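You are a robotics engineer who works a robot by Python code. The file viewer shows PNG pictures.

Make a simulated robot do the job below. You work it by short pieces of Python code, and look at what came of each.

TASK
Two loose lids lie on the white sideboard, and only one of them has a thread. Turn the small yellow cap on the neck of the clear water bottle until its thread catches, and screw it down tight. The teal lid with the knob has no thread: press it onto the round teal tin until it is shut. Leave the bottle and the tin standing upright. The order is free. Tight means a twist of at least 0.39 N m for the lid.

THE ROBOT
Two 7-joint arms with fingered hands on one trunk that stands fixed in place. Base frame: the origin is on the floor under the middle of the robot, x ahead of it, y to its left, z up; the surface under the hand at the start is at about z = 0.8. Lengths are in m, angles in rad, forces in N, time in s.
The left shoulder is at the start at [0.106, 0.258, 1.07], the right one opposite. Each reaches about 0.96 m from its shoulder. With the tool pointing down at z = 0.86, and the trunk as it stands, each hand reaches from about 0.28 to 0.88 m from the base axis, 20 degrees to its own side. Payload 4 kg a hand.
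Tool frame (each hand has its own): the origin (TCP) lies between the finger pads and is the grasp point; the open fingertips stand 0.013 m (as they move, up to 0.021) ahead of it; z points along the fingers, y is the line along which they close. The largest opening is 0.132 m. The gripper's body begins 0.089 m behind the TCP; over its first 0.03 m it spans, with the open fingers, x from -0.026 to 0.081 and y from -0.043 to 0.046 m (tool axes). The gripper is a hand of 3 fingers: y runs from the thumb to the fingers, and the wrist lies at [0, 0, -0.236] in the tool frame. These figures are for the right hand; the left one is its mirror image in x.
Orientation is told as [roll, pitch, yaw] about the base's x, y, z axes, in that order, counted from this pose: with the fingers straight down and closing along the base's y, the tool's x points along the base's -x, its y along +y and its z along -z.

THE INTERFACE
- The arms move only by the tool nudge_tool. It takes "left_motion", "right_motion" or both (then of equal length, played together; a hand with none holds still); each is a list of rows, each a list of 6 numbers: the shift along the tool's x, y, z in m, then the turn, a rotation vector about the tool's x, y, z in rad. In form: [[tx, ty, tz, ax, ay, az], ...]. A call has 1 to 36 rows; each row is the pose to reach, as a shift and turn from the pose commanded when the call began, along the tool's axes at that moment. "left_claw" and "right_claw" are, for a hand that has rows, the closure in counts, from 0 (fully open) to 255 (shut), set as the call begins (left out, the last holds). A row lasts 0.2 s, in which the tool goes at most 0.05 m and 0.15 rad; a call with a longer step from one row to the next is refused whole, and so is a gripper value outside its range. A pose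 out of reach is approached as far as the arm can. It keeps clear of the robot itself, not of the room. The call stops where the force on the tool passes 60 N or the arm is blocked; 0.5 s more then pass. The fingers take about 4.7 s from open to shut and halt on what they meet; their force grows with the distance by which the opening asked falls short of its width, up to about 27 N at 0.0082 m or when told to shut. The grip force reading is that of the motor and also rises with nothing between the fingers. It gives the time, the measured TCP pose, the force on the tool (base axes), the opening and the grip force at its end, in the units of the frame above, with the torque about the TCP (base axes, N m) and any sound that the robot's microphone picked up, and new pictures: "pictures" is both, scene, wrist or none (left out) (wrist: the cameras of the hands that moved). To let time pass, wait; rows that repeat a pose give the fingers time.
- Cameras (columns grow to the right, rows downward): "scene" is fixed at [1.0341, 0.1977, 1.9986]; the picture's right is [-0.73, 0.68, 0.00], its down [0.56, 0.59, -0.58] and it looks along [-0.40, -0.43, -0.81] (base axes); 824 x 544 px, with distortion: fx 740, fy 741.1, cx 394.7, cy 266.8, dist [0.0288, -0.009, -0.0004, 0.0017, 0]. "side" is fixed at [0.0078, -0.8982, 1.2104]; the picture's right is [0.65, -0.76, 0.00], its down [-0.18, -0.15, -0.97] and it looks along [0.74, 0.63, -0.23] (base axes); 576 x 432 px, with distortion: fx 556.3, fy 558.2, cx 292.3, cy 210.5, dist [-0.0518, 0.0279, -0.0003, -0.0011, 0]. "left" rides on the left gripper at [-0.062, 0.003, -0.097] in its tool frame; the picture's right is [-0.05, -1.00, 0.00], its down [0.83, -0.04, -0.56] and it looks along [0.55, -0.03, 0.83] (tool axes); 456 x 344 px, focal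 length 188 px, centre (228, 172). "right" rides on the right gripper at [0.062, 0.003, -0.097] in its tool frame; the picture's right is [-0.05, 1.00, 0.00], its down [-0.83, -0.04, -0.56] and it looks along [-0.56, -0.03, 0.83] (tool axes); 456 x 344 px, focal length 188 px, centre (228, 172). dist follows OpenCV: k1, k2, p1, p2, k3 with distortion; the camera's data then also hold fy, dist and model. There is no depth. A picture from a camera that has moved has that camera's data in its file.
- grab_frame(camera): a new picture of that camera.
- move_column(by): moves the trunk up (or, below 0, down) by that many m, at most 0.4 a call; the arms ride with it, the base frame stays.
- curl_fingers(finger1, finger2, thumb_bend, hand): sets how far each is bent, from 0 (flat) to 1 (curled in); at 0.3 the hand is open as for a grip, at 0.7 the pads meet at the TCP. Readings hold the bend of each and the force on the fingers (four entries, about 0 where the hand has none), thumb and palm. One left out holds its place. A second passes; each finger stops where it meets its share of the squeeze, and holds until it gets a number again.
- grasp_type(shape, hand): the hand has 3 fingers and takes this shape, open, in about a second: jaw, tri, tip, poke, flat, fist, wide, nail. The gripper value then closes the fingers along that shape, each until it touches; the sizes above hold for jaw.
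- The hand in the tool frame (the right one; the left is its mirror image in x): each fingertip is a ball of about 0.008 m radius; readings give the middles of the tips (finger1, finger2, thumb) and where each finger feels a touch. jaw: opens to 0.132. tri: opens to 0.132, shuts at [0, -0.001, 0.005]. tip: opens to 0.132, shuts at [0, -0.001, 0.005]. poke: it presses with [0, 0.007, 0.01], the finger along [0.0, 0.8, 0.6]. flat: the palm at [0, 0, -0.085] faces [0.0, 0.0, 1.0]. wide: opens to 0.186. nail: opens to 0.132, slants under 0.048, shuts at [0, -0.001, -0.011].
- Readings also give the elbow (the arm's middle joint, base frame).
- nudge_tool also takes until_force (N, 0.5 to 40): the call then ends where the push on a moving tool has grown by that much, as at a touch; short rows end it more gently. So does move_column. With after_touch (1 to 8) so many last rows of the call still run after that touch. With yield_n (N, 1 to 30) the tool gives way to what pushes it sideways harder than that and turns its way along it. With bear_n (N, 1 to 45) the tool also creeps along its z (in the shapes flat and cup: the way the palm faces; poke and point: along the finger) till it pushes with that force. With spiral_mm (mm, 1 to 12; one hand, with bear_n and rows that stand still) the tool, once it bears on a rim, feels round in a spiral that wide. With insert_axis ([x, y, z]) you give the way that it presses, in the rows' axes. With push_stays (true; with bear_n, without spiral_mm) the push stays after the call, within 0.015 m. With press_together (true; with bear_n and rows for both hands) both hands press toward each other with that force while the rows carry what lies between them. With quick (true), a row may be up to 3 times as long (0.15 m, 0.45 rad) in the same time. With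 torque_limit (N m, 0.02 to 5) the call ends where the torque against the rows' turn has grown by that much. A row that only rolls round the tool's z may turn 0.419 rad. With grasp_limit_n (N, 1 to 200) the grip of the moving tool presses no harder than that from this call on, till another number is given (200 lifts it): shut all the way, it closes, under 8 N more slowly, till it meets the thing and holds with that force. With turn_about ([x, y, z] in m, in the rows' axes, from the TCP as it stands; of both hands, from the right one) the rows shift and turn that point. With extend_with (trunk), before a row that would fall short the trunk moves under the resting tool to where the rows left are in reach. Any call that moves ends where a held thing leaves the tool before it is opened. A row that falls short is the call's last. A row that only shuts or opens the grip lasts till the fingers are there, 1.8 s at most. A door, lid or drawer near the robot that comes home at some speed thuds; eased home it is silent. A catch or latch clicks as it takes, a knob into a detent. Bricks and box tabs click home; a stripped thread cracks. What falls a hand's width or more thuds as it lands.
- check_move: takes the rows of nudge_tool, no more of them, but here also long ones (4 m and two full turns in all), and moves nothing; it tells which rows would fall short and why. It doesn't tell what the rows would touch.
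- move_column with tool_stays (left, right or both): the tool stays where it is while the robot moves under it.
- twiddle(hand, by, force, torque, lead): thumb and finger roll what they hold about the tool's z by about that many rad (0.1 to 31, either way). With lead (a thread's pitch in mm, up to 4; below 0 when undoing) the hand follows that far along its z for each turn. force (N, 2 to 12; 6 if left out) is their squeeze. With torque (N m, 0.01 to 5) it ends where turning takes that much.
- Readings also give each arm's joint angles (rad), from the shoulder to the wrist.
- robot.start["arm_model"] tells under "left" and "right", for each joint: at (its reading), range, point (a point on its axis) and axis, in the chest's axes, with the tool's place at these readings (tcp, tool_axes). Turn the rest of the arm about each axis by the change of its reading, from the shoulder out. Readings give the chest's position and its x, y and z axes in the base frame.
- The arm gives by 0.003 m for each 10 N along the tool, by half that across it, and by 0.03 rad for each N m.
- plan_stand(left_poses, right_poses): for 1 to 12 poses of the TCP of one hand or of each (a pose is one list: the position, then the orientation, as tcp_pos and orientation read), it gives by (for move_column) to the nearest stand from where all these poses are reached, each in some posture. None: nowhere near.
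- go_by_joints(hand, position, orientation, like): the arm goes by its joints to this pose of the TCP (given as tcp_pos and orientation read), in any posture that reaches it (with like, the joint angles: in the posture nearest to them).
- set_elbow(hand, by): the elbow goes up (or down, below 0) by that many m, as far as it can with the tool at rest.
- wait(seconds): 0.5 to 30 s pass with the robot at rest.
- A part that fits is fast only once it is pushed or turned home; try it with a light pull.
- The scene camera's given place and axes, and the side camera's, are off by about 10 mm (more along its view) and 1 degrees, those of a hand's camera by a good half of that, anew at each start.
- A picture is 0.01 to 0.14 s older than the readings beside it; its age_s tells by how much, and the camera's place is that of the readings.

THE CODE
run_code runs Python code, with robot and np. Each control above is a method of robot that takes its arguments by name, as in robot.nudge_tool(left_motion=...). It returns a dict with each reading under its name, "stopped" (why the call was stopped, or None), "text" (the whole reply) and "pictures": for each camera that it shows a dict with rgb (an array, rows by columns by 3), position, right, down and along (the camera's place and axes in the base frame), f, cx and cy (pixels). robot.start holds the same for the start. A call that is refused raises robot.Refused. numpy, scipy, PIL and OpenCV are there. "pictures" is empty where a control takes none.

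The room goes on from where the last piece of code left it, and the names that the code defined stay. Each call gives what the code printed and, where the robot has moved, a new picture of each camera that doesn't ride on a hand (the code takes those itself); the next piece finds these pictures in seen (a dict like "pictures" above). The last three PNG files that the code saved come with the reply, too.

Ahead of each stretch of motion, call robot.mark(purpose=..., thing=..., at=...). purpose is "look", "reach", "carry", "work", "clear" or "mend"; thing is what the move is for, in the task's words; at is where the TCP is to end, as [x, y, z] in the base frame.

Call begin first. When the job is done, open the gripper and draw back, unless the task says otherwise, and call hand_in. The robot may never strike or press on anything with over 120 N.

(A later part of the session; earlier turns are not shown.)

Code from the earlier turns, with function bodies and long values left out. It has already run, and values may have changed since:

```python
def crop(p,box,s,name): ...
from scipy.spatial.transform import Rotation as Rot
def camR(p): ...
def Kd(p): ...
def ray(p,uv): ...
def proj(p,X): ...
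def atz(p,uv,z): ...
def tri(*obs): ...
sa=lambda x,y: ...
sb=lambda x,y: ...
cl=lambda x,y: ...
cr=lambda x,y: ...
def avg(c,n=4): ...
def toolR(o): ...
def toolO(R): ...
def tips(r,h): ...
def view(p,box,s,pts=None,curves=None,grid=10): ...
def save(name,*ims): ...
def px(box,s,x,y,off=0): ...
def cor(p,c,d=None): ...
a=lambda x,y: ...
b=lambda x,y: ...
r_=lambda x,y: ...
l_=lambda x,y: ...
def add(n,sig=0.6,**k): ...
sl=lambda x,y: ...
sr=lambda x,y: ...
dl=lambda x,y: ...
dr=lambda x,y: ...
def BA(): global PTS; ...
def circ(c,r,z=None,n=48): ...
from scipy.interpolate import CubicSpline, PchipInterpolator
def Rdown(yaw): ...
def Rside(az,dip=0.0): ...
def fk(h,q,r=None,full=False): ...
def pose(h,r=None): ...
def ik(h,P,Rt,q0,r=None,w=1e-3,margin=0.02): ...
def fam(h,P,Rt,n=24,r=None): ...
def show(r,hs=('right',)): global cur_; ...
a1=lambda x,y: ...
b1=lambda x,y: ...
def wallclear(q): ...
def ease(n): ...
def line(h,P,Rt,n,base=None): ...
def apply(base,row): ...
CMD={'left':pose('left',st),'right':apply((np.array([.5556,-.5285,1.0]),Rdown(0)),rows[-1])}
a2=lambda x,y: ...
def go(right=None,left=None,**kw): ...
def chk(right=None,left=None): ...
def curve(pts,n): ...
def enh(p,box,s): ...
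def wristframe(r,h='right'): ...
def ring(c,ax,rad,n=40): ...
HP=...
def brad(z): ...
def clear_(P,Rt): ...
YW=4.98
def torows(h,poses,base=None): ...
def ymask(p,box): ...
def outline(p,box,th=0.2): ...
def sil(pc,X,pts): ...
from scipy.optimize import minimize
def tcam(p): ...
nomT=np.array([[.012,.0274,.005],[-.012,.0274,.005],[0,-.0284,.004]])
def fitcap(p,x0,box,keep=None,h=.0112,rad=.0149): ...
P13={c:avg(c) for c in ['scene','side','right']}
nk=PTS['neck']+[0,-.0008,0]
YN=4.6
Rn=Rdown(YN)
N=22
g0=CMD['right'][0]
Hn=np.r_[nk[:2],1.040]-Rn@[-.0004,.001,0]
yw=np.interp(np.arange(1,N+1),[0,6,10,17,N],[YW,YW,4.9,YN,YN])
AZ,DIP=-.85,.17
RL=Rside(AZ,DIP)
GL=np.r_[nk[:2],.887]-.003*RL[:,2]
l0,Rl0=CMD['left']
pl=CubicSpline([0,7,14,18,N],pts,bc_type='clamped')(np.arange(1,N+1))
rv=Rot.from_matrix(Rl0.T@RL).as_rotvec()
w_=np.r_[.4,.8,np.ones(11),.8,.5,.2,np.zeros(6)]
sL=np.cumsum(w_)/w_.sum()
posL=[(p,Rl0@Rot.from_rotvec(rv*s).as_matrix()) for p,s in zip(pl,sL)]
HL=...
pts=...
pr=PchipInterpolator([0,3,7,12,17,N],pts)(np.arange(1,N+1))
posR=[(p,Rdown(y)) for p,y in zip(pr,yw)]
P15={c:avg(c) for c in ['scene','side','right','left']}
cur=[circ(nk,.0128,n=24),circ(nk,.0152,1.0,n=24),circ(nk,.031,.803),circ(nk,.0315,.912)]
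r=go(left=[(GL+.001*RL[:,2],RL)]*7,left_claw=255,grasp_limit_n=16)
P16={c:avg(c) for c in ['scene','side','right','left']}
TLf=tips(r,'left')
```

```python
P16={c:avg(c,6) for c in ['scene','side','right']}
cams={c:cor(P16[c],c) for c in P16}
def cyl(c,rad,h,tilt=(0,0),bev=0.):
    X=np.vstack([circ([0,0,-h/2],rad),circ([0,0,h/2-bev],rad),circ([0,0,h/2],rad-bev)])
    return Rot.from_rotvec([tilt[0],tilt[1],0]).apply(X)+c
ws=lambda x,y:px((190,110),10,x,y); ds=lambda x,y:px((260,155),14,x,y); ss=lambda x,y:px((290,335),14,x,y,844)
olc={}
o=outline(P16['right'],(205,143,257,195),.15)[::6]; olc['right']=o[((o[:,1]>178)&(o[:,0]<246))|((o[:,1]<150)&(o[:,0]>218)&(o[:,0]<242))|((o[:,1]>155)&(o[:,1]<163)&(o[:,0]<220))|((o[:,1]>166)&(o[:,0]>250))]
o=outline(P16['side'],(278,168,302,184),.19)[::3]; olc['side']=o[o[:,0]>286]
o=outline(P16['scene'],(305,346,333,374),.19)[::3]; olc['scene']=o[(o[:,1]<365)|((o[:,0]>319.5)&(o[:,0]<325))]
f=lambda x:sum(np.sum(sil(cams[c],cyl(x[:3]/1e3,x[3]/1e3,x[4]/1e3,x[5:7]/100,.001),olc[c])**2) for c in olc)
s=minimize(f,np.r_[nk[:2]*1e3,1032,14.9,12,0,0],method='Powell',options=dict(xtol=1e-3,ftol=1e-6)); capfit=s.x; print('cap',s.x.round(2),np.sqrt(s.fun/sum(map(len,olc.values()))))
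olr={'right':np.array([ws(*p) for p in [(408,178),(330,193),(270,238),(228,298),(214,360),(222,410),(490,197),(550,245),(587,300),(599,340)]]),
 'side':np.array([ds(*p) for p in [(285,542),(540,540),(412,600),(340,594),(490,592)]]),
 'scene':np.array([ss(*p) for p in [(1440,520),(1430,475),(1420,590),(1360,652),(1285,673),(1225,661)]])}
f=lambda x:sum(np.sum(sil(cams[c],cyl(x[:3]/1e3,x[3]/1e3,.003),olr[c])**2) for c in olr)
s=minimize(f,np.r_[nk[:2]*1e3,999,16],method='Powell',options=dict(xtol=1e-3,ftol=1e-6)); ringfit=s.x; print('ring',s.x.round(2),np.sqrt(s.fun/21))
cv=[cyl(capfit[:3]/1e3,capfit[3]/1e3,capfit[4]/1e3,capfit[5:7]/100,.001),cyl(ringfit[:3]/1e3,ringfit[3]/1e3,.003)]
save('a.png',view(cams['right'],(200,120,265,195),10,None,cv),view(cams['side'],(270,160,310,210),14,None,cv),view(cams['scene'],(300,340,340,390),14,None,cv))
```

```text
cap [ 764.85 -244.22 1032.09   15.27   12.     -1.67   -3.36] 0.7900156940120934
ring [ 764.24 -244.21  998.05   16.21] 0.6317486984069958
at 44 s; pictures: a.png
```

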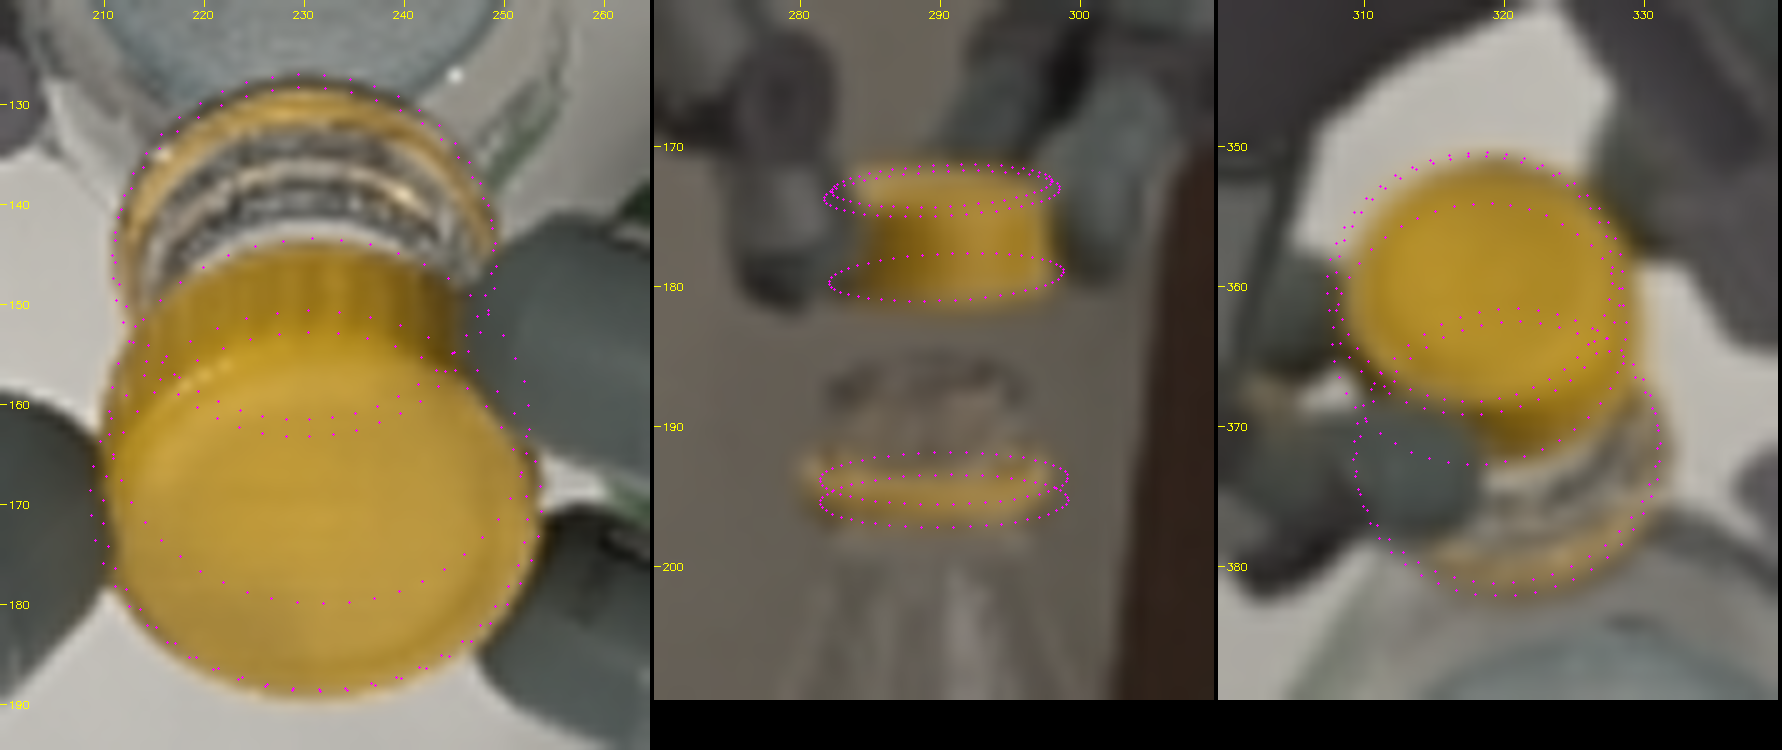

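```python
Pn=CMD['right'][0]+[-.0008,.0005,0]
robot.mark(purpose='carry',thing='small yellow cap onto the neck of the clear water bottle',at=[float(Pn[0]),float(Pn[1]),1.02])
r=go(right=[(np.r_[Pn[:2],z],Rn) for z in [1.036,1.031,1.028,1.026,1.024,1.022,1.020,1.018,1.016,1.014]],until_force=3); show(r,['left'])
P17={c:avg(c) for c in ['scene','side','right']}; r17=r
def trio(P): return view(P['right'],(200,120,265,195),10),view(P['side'],(270,160,310,210),14),view(P['scene'],(300,340,340,390),14)
save('a.png',*trio(P17))
```

```text
t 46.5 stopped stopped in row 9 (right hand): the force on the tool changed by as much as was asked; the commanded pose now lies on the row's line, as far along as the tool got
  right tcp_pos [0.7622, -0.2412, 1.0198]
  right orientation [0.002, 0.0, -1.683]
  right ft_force [0.8, -1.3, 0.9]
  right moment [-0.01, 0.02, -0.01]
  right gripper_width 0.0254
  right grip_force 11.7
  right bend [0.63, 0.63, 0.62]
  right finger forces [6.1, 6.6, 0.0, 0.0, 11.3, 0.0]
  right fingertips [[0.0113, 0.0188, 0.0052], [-0.0124, 0.0201, 0.0055], [-0.0001, -0.0202, 0.0025]]
  right joint angles [2.128, 0.419, -1.511, 0.677, -1.552, 1.852, -2.763]
  right elbow [0.4171, -0.3673, 1.157]
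  * left_touch [[-0.0115, 0.0315, 0.0049], [0.0126, 0.0306, 0.0052], [-0.0001, -0.0302, 0.0036]]
  * right_touch [[0.0081, 0.0143, 0.004], [-0.0082, 0.015, 0.0047], [-0.0001, -0.0135, 0.0031]]
  * right joints allow a turn about the tool's z of [5.76, -0.175]
  * stopped in row 9 (right hand) the force on the tool changed by as much as was asked; the commanded pose now lies on the row's line, as far along as the tool got
  chest [0.0753, -0.0018, 1.0809]
t 46.5 stopped stopped in row 9 (right hand): the force on the tool changed by as much as was asked; the commanded pose now lies on the row's line, as far along as the tool got
  left tcp_pos [0.7602, -0.2387, 0.8873]
  left orientation [0.01, -1.4, -0.86]
  left ft_force [-0.5, 0.7, -0.6]
  left moment [0.04, -0.02, 0.01]
  left gripper_width 0.0548
  left grip_force 15.7
  left bend [0.53, 0.53, 0.54]
  left finger forces [7.4, 7.2, 0.0, 0.0, 15.5, 0.1]
  left fingertips [[-0.0114, 0.0359, 0.0053], [0.012, 0.0376, 0.0052], [-0.0005, -0.0344, 0.0044]]
  left joint angles [1.504, 0.124, -1.302, 1.222, -2.634, 0.302, -0.92]
  left elbow [0.4283, 0.2712, 0.9581]
  * left_touch [[-0.0115, 0.0315, 0.0049], [0.0126, 0.0306, 0.0052], [-0.0001, -0.0302, 0.0036]]
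  * right_touch [[0.0081, 0.0143, 0.004], [-0.0082, 0.015, 0.0047], [-0.0001, -0.0135, 0.0031]]
  * right joints allow a turn about the tool's z of [5.76, -0.175]
  * stopped in row 9 (right hand) the force on the tool changed by as much as was asked; the commanded pose now lies on the row's line, as far along as the tool got
  chest [0.0753, -0.0018, 1.0809]
at 47 s; pictures: scene, side, a.png
```

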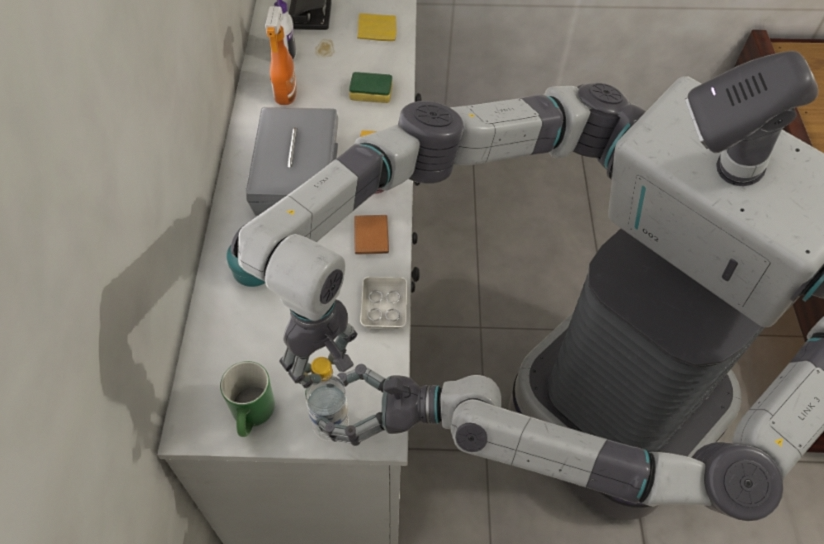

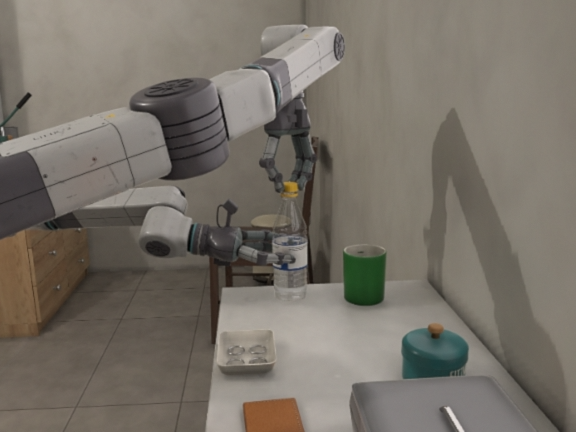

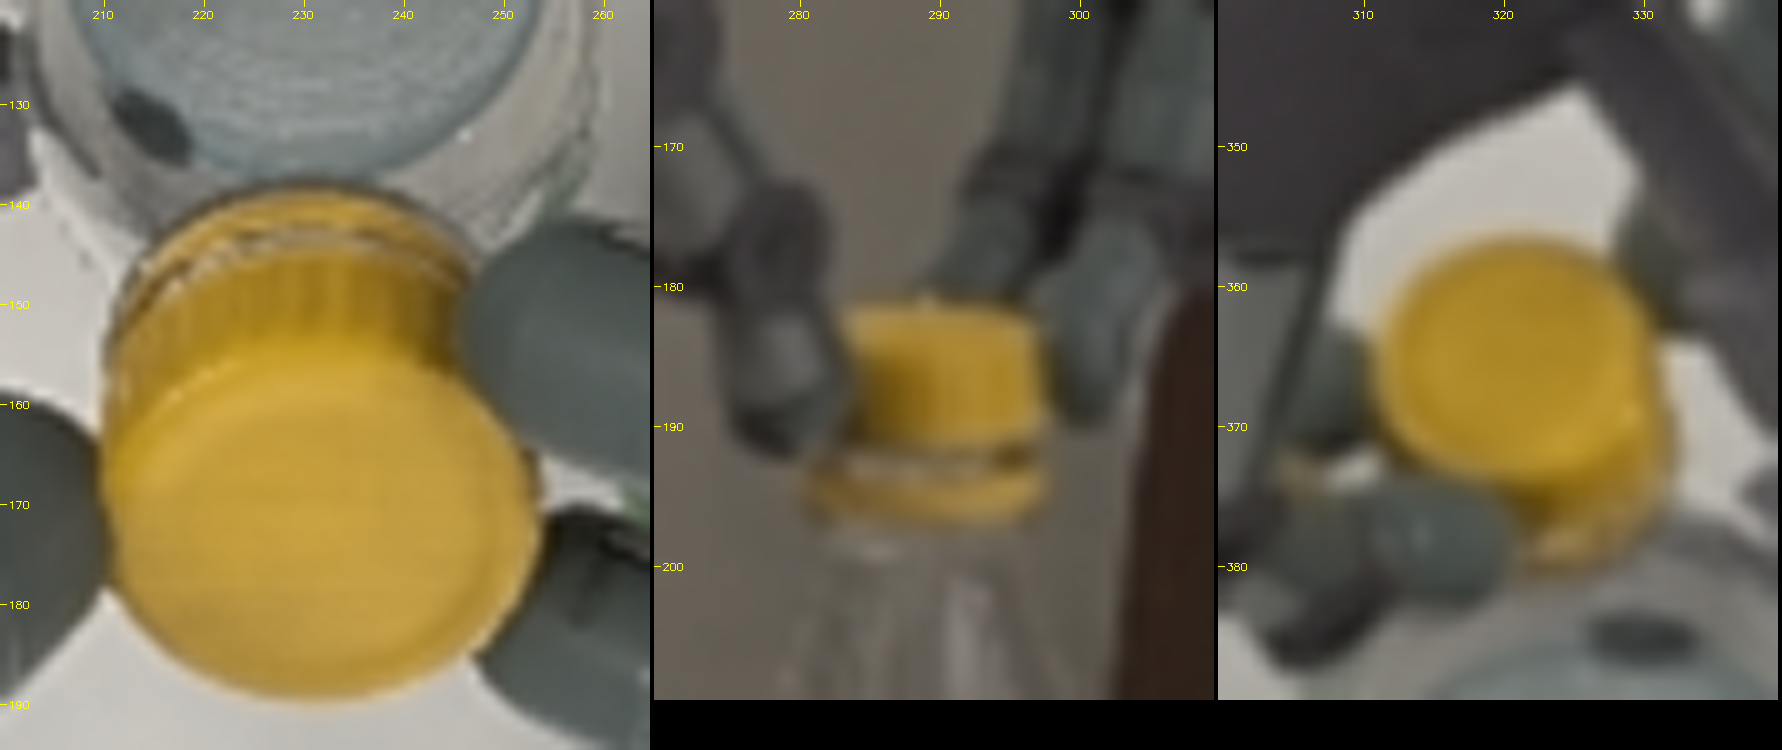

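```python
robot.mark(purpose='work',thing='screw the small yellow cap onto the bottle',at=[float(Pn[0]),float(Pn[1]),1.016])
stp=np.r_[.1,.15,.2,.25,np.full(15,.3),.25,.15]; ang=np.cumsum(stp); print(ang[-1])
TA=[-.0004,.0014,0.005]
try:
    r=robot.nudge_tool(right_motion=[[0,0,0,0,0,float(a_)] for a_ in ang],bear_n=3,torque_limit=0.2,turn_about=TA)
    show(r,['right','left'])
    P18={c:avg(c) for c in ['scene','side','right','left']}; r18=r
    save('a.png',*trio(P18)); save('b.png',view(P18['left'],(130,60,330,290),4,grid=20),view(P15['left'],(130,60,330,290),4,grid=20))
except robot.Refused as e: print('refused',e)
```

```text
5.599999999999999
t 50.8 stopped stopped in row 19 (right hand): the torque grew by the amount asked; the commanded pose is now the measured one
  right tcp_pos [0.7614, -0.2431, 1.0166]
  right orientation [0.004, -0.001, -0.092]
  right ft_force [-0.6, -0.8, -0.4]
  right moment [0.08, 0.04, -0.05]
  right gripper_width 0.0245
  right grip_force 12.2
  right bend [0.65, 0.62, 0.63]
  right finger forces [3.2, 8.4, 0.0, 0.1, 10.1, 0.1]
  right fingertips [[0.0122, 0.0169, 0.0055], [-0.0116, 0.0206, 0.0051], [0.0, -0.0198, 0.0043]]
  right joint angles [2.114, 0.424, -1.487, 0.682, -1.571, 1.854, 1.932]
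  right elbow [0.4192, -0.3713, 1.1509]
  left tcp_pos [0.7605, -0.238, 0.8876]
  left orientation [-0.013, -1.398, -0.843]
  left ft_force [0.9, -0.2, -0.4]
  left moment [-0.01, 0.06, 0.04]
  left gripper_width 0.0547
  left grip_force 16.2
  left bend [0.53, 0.52, 0.54]
  left finger forces [7.4, 7.1, 0.0, 0.0, 14.2, 0.1]
  left fingertips [[-0.0119, 0.0371, 0.0066], [0.012, 0.0376, 0.0052], [-0.0005, -0.0344, 0.0044]]
  left joint angles [1.515, 0.127, -1.314, 1.218, -2.613, 0.291, -0.922]
  left elbow [0.4299, 0.2713, 0.9659]
  * left_touch [[-0.0111, 0.0312, 0.0054], [0.012, 0.0314, 0.0048], [0.0006, -0.0291, 0.0031]]
  * right_touch [[0.0078, 0.0117, 0.0057], [-0.0108, 0.0164, 0.0039], [-0.0019, -0.0149, 0.0036]]
  * right joints allow a turn about the tool's z of [1.047, -4.887]
  * stopped in row 19 (right hand) the torque grew by the amount asked; the commanded pose is now the measured one
  chest [0.0754, -0.0019, 1.0809]
at 51 s; pictures: scene, side, a.png, b.png
```

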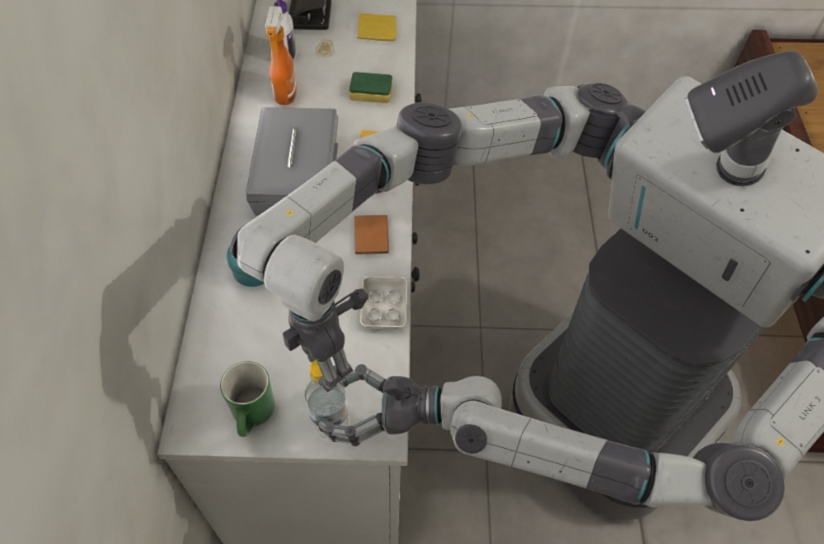

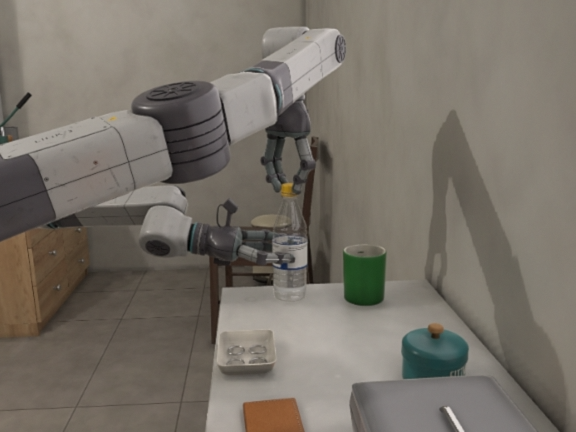

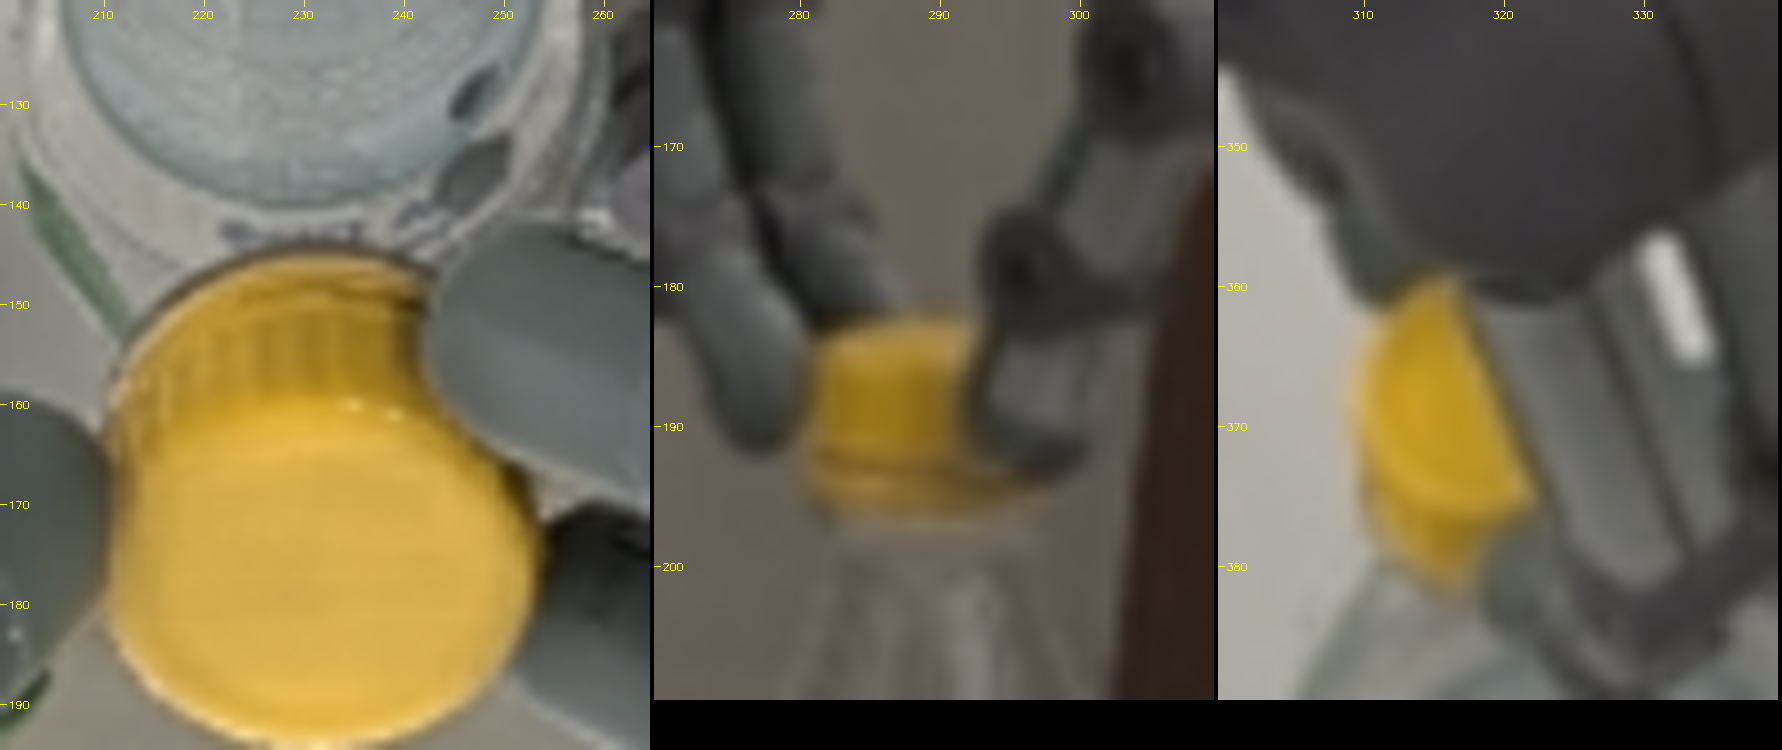

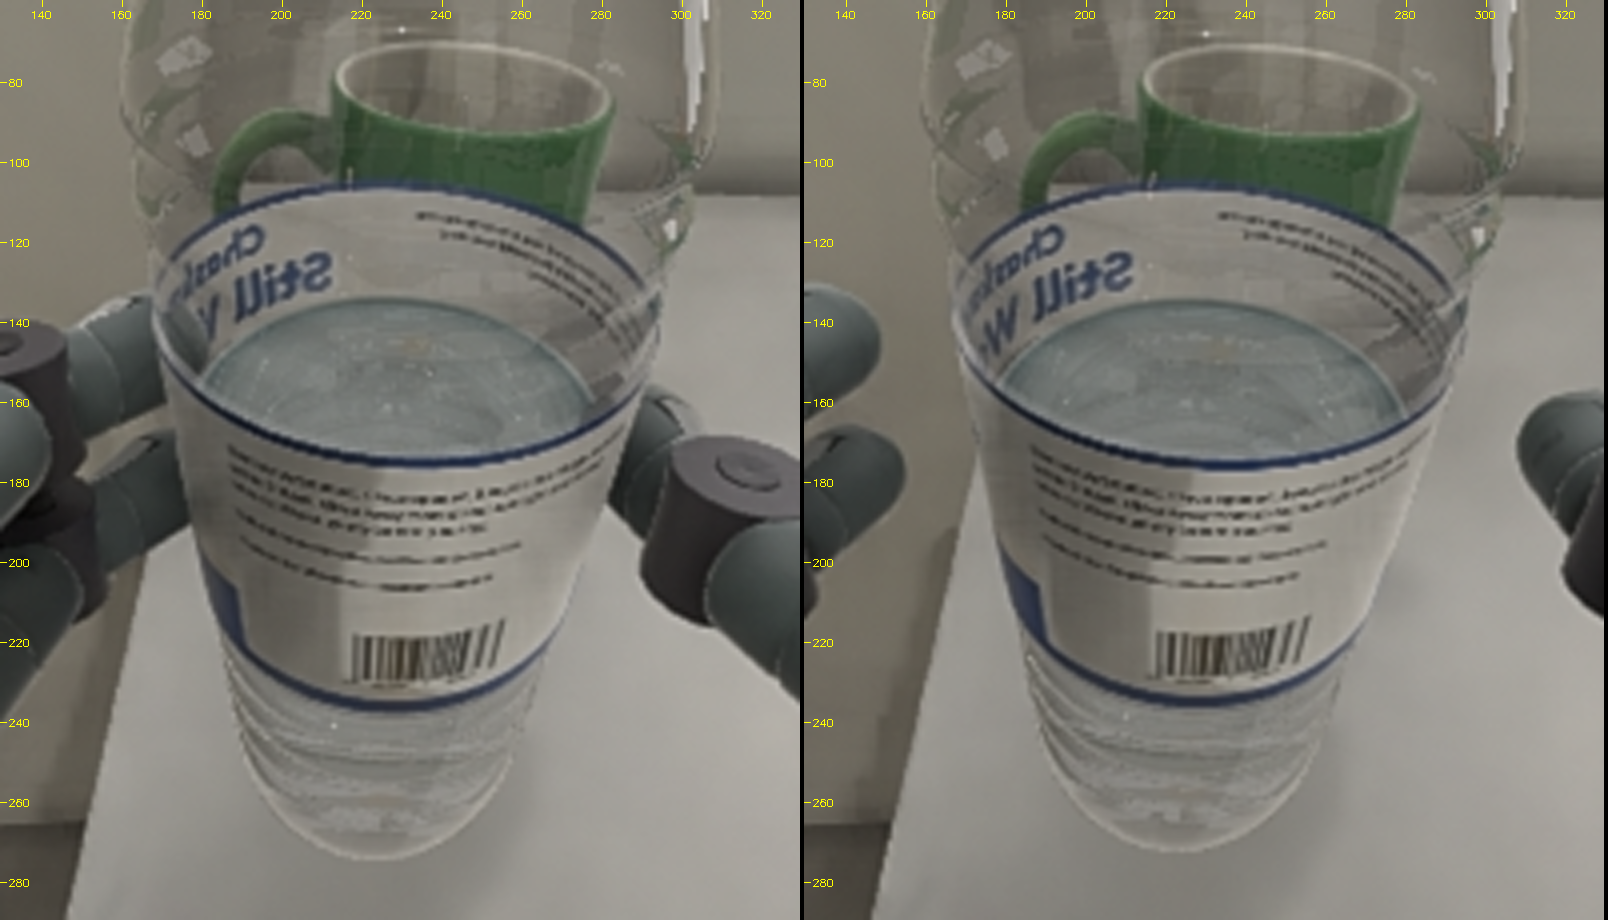

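```python
robot.mark(purpose='work',thing='tighten the small yellow cap',at=[.7614,-.2431,1.016])
ang=np.r_[0,.005,.015,.035+.03*np.arange(20)]
r=robot.nudge_tool(right_motion=[[0,0,0,0,0,float(a_)] for a_ in ang],right_claw=255,grasp_limit_n=200,bear_n=3,torque_limit=0.52,turn_about=[-.003,.001,.005])
show(r,['right','left'])
P19={c:avg(c) for c in ['scene','side','right','left']}; r19=r
save('a.png',*trio(P19)); save('b.png',view(P19['left'],(130,60,330,290),4,grid=20),view(P15['left'],(130,60,330,290),4,grid=20))
```

```text
t 58.5 stopped None
  right tcp_pos [0.7613, -0.2392, 1.0147]
  right orientation [0.004, 0.001, -0.685]
  right ft_force [-2.4, 1.6, 3.0]
  right moment [0.08, -0.05, 0.36]
  right gripper_width 0.0227
  right grip_force 27.2
  right bend [0.69, 0.62, 0.63]
  right finger forces [5.2, 17.8, 0.0, 0.0, 19.9, 0.0]
  right fingertips [[0.0118, 0.0096, 0.0034], [-0.0121, 0.0226, 0.0048], [-0.0002, -0.018, 0.003]]
  right joint angles [2.108, 0.421, -1.484, 0.686, -1.573, 1.852, 2.531]
  right elbow [0.4192, -0.3679, 1.1493]
  left tcp_pos [0.7594, -0.2389, 0.8888]
  left orientation [-0.027, -1.399, -0.834]
  left ft_force [4.2, -1.4, 1.0]
  left moment [-0.06, 0.16, -0.37]
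  left gripper_width 0.0549
  left grip_force 16.0
  left bend [0.52, 0.52, 0.54]
  left finger forces [8.5, 8.8, 0.0, 0.1, 14.7, 0.0]
  left fingertips [[-0.012, 0.0367, 0.0046], [0.012, 0.0376, 0.0052], [0.0006, -0.0342, 0.0038]]
  left joint angles [1.531, 0.129, -1.335, 1.208, -2.587, 0.274, -0.923]
  left elbow [0.4315, 0.2698, 0.9649]
  * left_touch [[-0.0115, 0.0321, 0.0047], [0.0114, 0.0322, 0.0055], [-0.0001, -0.0274, 0.0037]]
  * right_touch [[0.0058, 0.0077, 0.0031], [-0.0101, 0.0173, 0.0048], [-0.0027, -0.0124, 0.0021]]
  * right joints allow a turn about the tool's z of [0.349, -5.411]
  chest [0.075, -0.0014, 1.081]
at 58 s; pictures: scene, side, a.png, b.png
```

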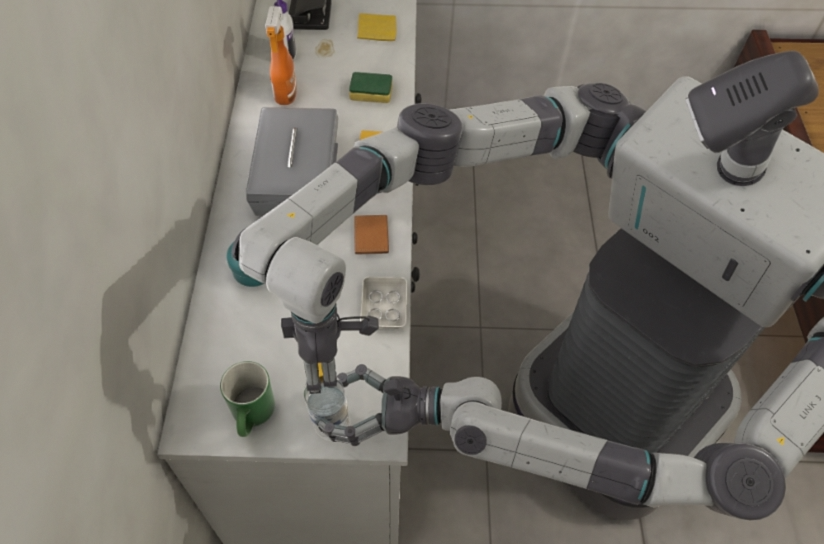

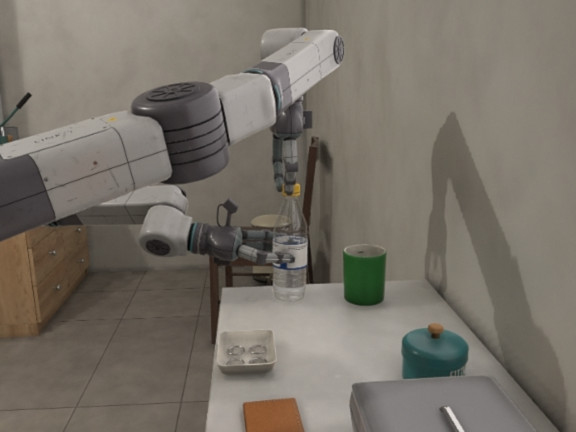

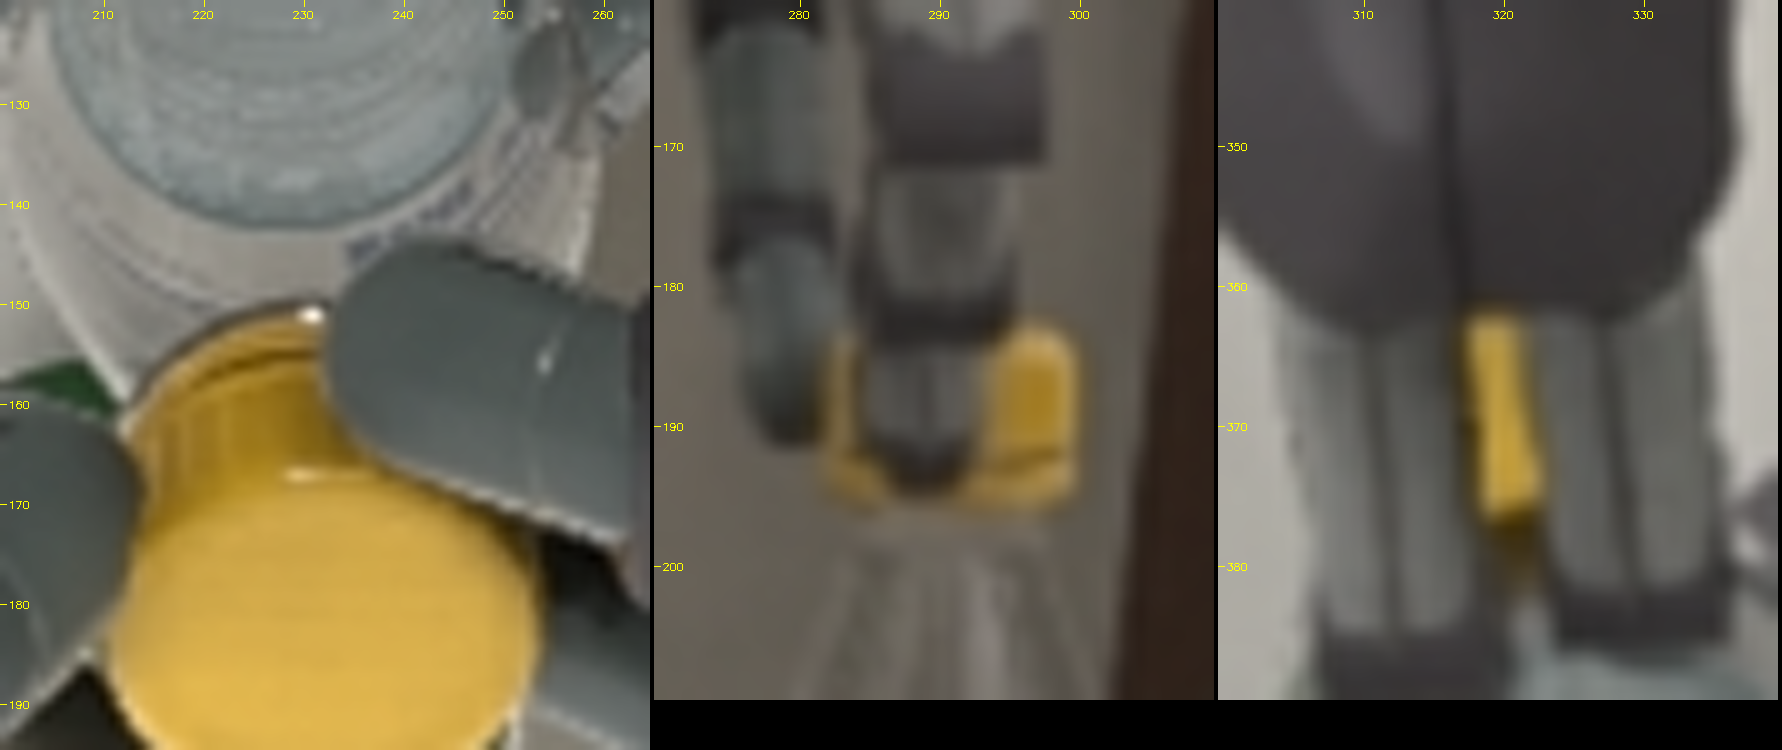

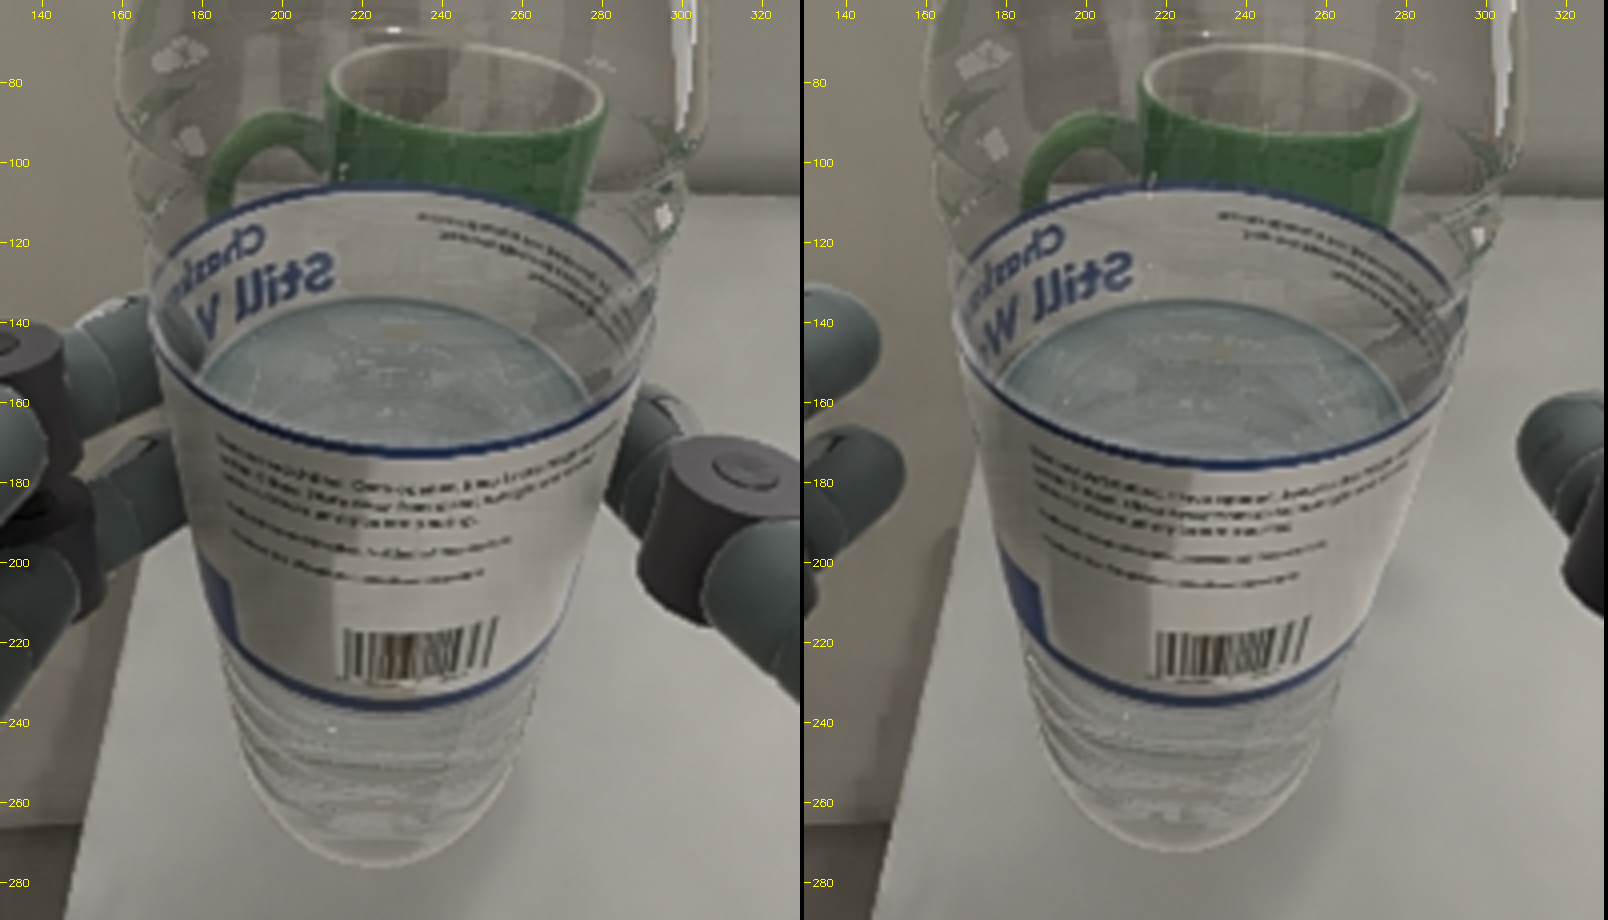

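```python
CMD['right']=(np.array([.7617,-.2398,1.0135]),Rdown(-.697))
ax_=np.array([.7636,-.2422]); Y2=.05; R2=Rdown(Y2)
P2_=np.r_[ax_,1.0142]-R2@[.0035,.0015,0]
robot.mark(purpose='mend',thing='small yellow cap: grip it anew after it slipped',at=[float(v) for v in P2_])
b=(CMD['right'][0]+[0,0,.0008],Rdown(-.64))
poses=[(b[0],Rdown(-.66)),b,b]+line('right',P2_,R2,8,b)
r=go(right=poses,right_claw=182); show(r,['left'])
P20={c:avg(c) for c in ['scene','side','right','left']}; r20=r
ct,e=fitcap(P20['right'],[0.003,0.002,.001],(205,125,258,200),keep=lambda o:o[:,1]>160); print(ct,e)
print('ref',fitcap(P13['right'],[0,0.002,.002],(205,130,256,195),keep=lambda o:o[:,1]>165))
save('a.png',view(tcam(P20['right']),(170,120,290,205),8,nomT,[circ(ct,.0149),circ(ct,.0149,ct[2]+.0112)]),*trio(P20)[1:2]); save('b.png',view(P20['side'],(255,160,325,310),7),view(P16['side'],(255,160,325,310),7))
```

```text
t 62.0 stopped None
  right tcp_pos [0.7681, -0.2436, 1.0147]
  right orientation [0.006, -0.002, 0.046]
  right ft_force [0.4, -0.6, 0.4]
  right moment [0.03, -0.01, 0.01]
  right gripper_width 0.0383
  right grip_force 0.2
  right bend [0.59, 0.58, 0.58]
  right finger forces [0.0, 0.0, 0.0, 0.1, 0.0, 0.0]
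  right fingertips [[0.0117, 0.027, 0.0045], [-0.0125, 0.0273, 0.0051], [0.0001, -0.0282, 0.0039]]
  right joint angles [2.108, 0.408, -1.484, 0.648, -1.581, 1.848, 1.772]
  right elbow [0.4206, -0.3652, 1.152]
  * left_touch [[-0.011, 0.0299, 0.0046], [0.0115, 0.031, 0.0046], [0.0005, -0.0299, 0.0059]]
  * right joints allow a turn about the tool's z of [1.222, -4.712]
  chest [0.0755, -0.0018, 1.0809]
t 62.0 stopped None
  left tcp_pos [0.7595, -0.2384, 0.8883]
  left orientation [-0.003, -1.398, -0.85]
  left ft_force [-0.6, -0.7, 0.4]
  left moment [0.02, -0.01, 0.03]
  left gripper_width 0.0545
  left grip_force 15.8
  left bend [0.53, 0.53, 0.54]
  left finger forces [8.0, 7.2, 0.1, 0.1, 15.5, 0.0]
  left fingertips [[-0.0118, 0.0365, 0.005], [0.0113, 0.0358, 0.0046], [0.0004, -0.0362, 0.004]]
  left joint angles [1.511, 0.129, -1.312, 1.22, -2.618, 0.295, -0.922]
  left elbow [0.4318, 0.2712, 0.962]
  * left_touch [[-0.011, 0.0299, 0.0046], [0.0115, 0.031, 0.0046], [0.0005, -0.0299, 0.0059]]
  * right joints allow a turn about the tool's z of [1.222, -4.712]
  chest [0.0755, -0.0018, 1.0809]
[ 0.00596236  0.00239526 -0.00492304] 0.24694199826173166
ref (array([-0.00012462,  0.0020296 ,  0.00118951]), np.float64(0.1507176374889616))
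at 62 s; pictures: scene, side, a.png, b.png
```

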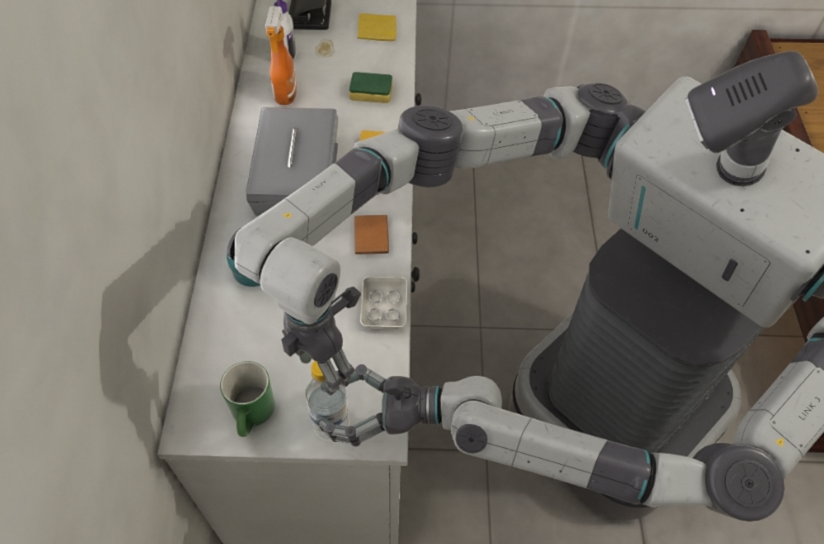

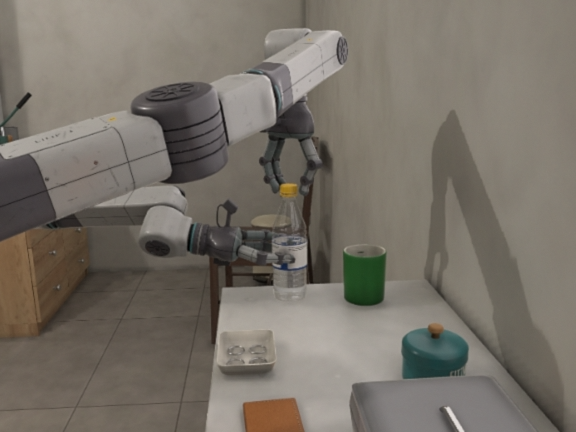

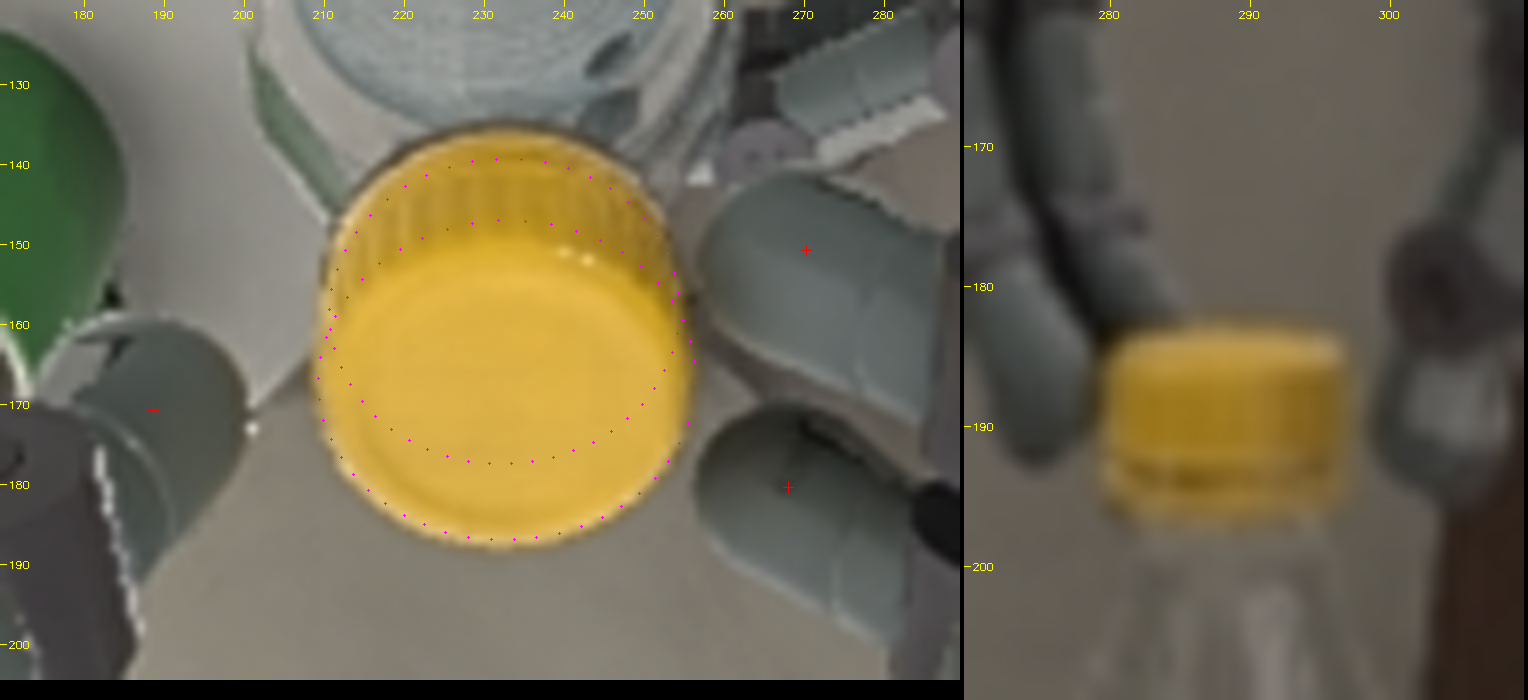

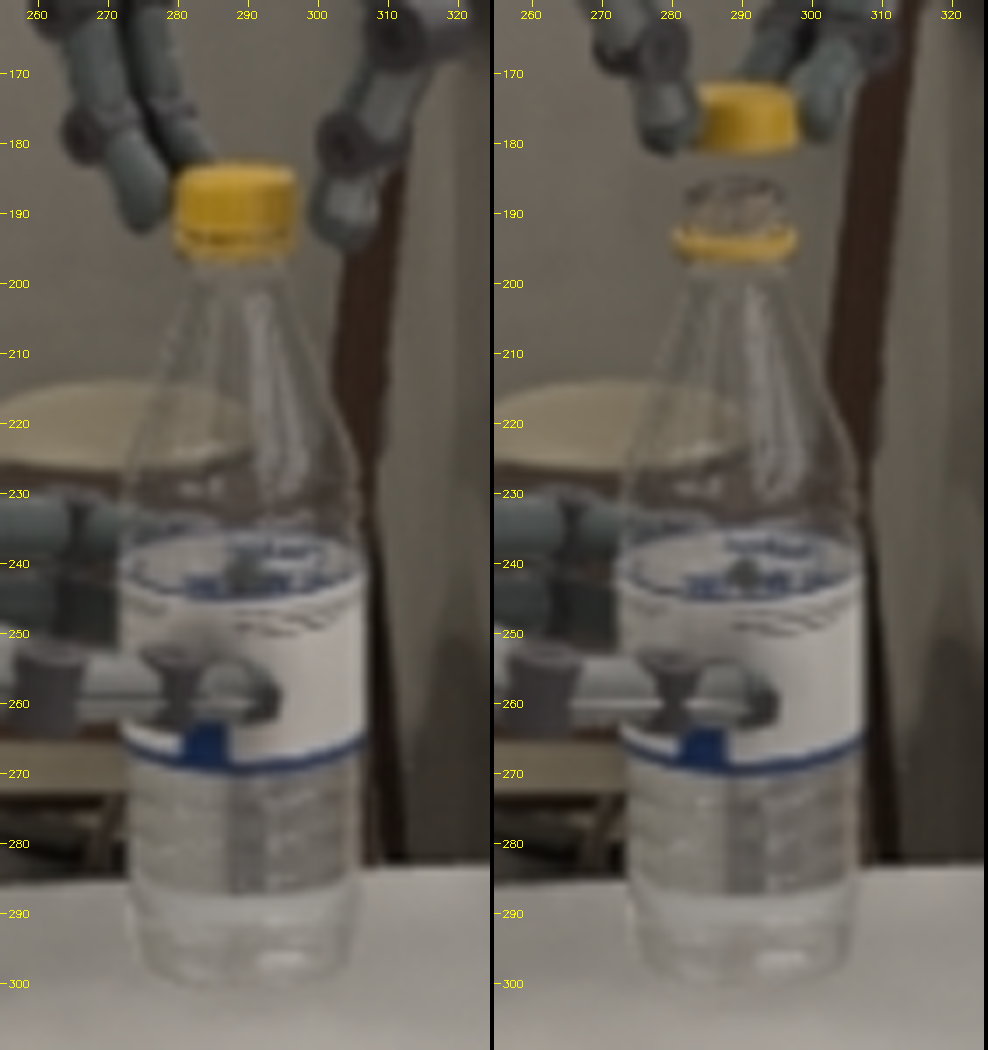

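```python
r=go(right=[CMD['right']],right_claw=255,grasp_limit_n=200); print(r['left_ft_force'],r['left_moment'])
P21={c:avg(c) for c in ['side','right']}
save('a.png',view(P21['right'],(170,120,290,205),8),view(P21['side'],(270,160,310,210),14))
```

```text
t 64.1 stopped None
  right tcp_pos [0.7682, -0.2438, 1.0144]
  right orientation [0.008, -0.003, 0.05]
  right ft_force [0.7, 1.0, -0.4]
  right moment [0.01, -0.02, 0.08]
  right gripper_width 0.0243
  right grip_force 27.0
  right bend [0.61, 0.66, 0.64]
  right finger forces [14.9, 8.4, 0.0, 0.1, 22.3, 0.0]
  right fingertips [[0.0118, 0.0229, 0.0048], [-0.0121, 0.0145, 0.0033], [0.0003, -0.0168, 0.003]]
  right joint angles [2.108, 0.408, -1.484, 0.646, -1.58, 1.848, 1.768]
  right elbow [0.4206, -0.3652, 1.152]
  * left_mean force [-0.02, -0.18, 0.18]
  * left_touch [[-0.0107, 0.03, 0.0036], [0.0119, 0.0306, 0.0036], [0.0004, -0.0301, 0.0051]]
  * right_mean force [0.13, 0.13, -0.04]
  * right_touch [[0.0104, 0.0177, 0.0048], [-0.0066, 0.012, 0.0043], [0.0024, -0.0131, 0.0034]]
  * right joints allow a turn about the tool's z of [1.222, -4.712]
  chest [0.0756, -0.0019, 1.0809]
[0.0, 0.7, 0.6] [0.04, -0.02, -0.11]
at 64 s; pictures: scene, side, a.png
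```

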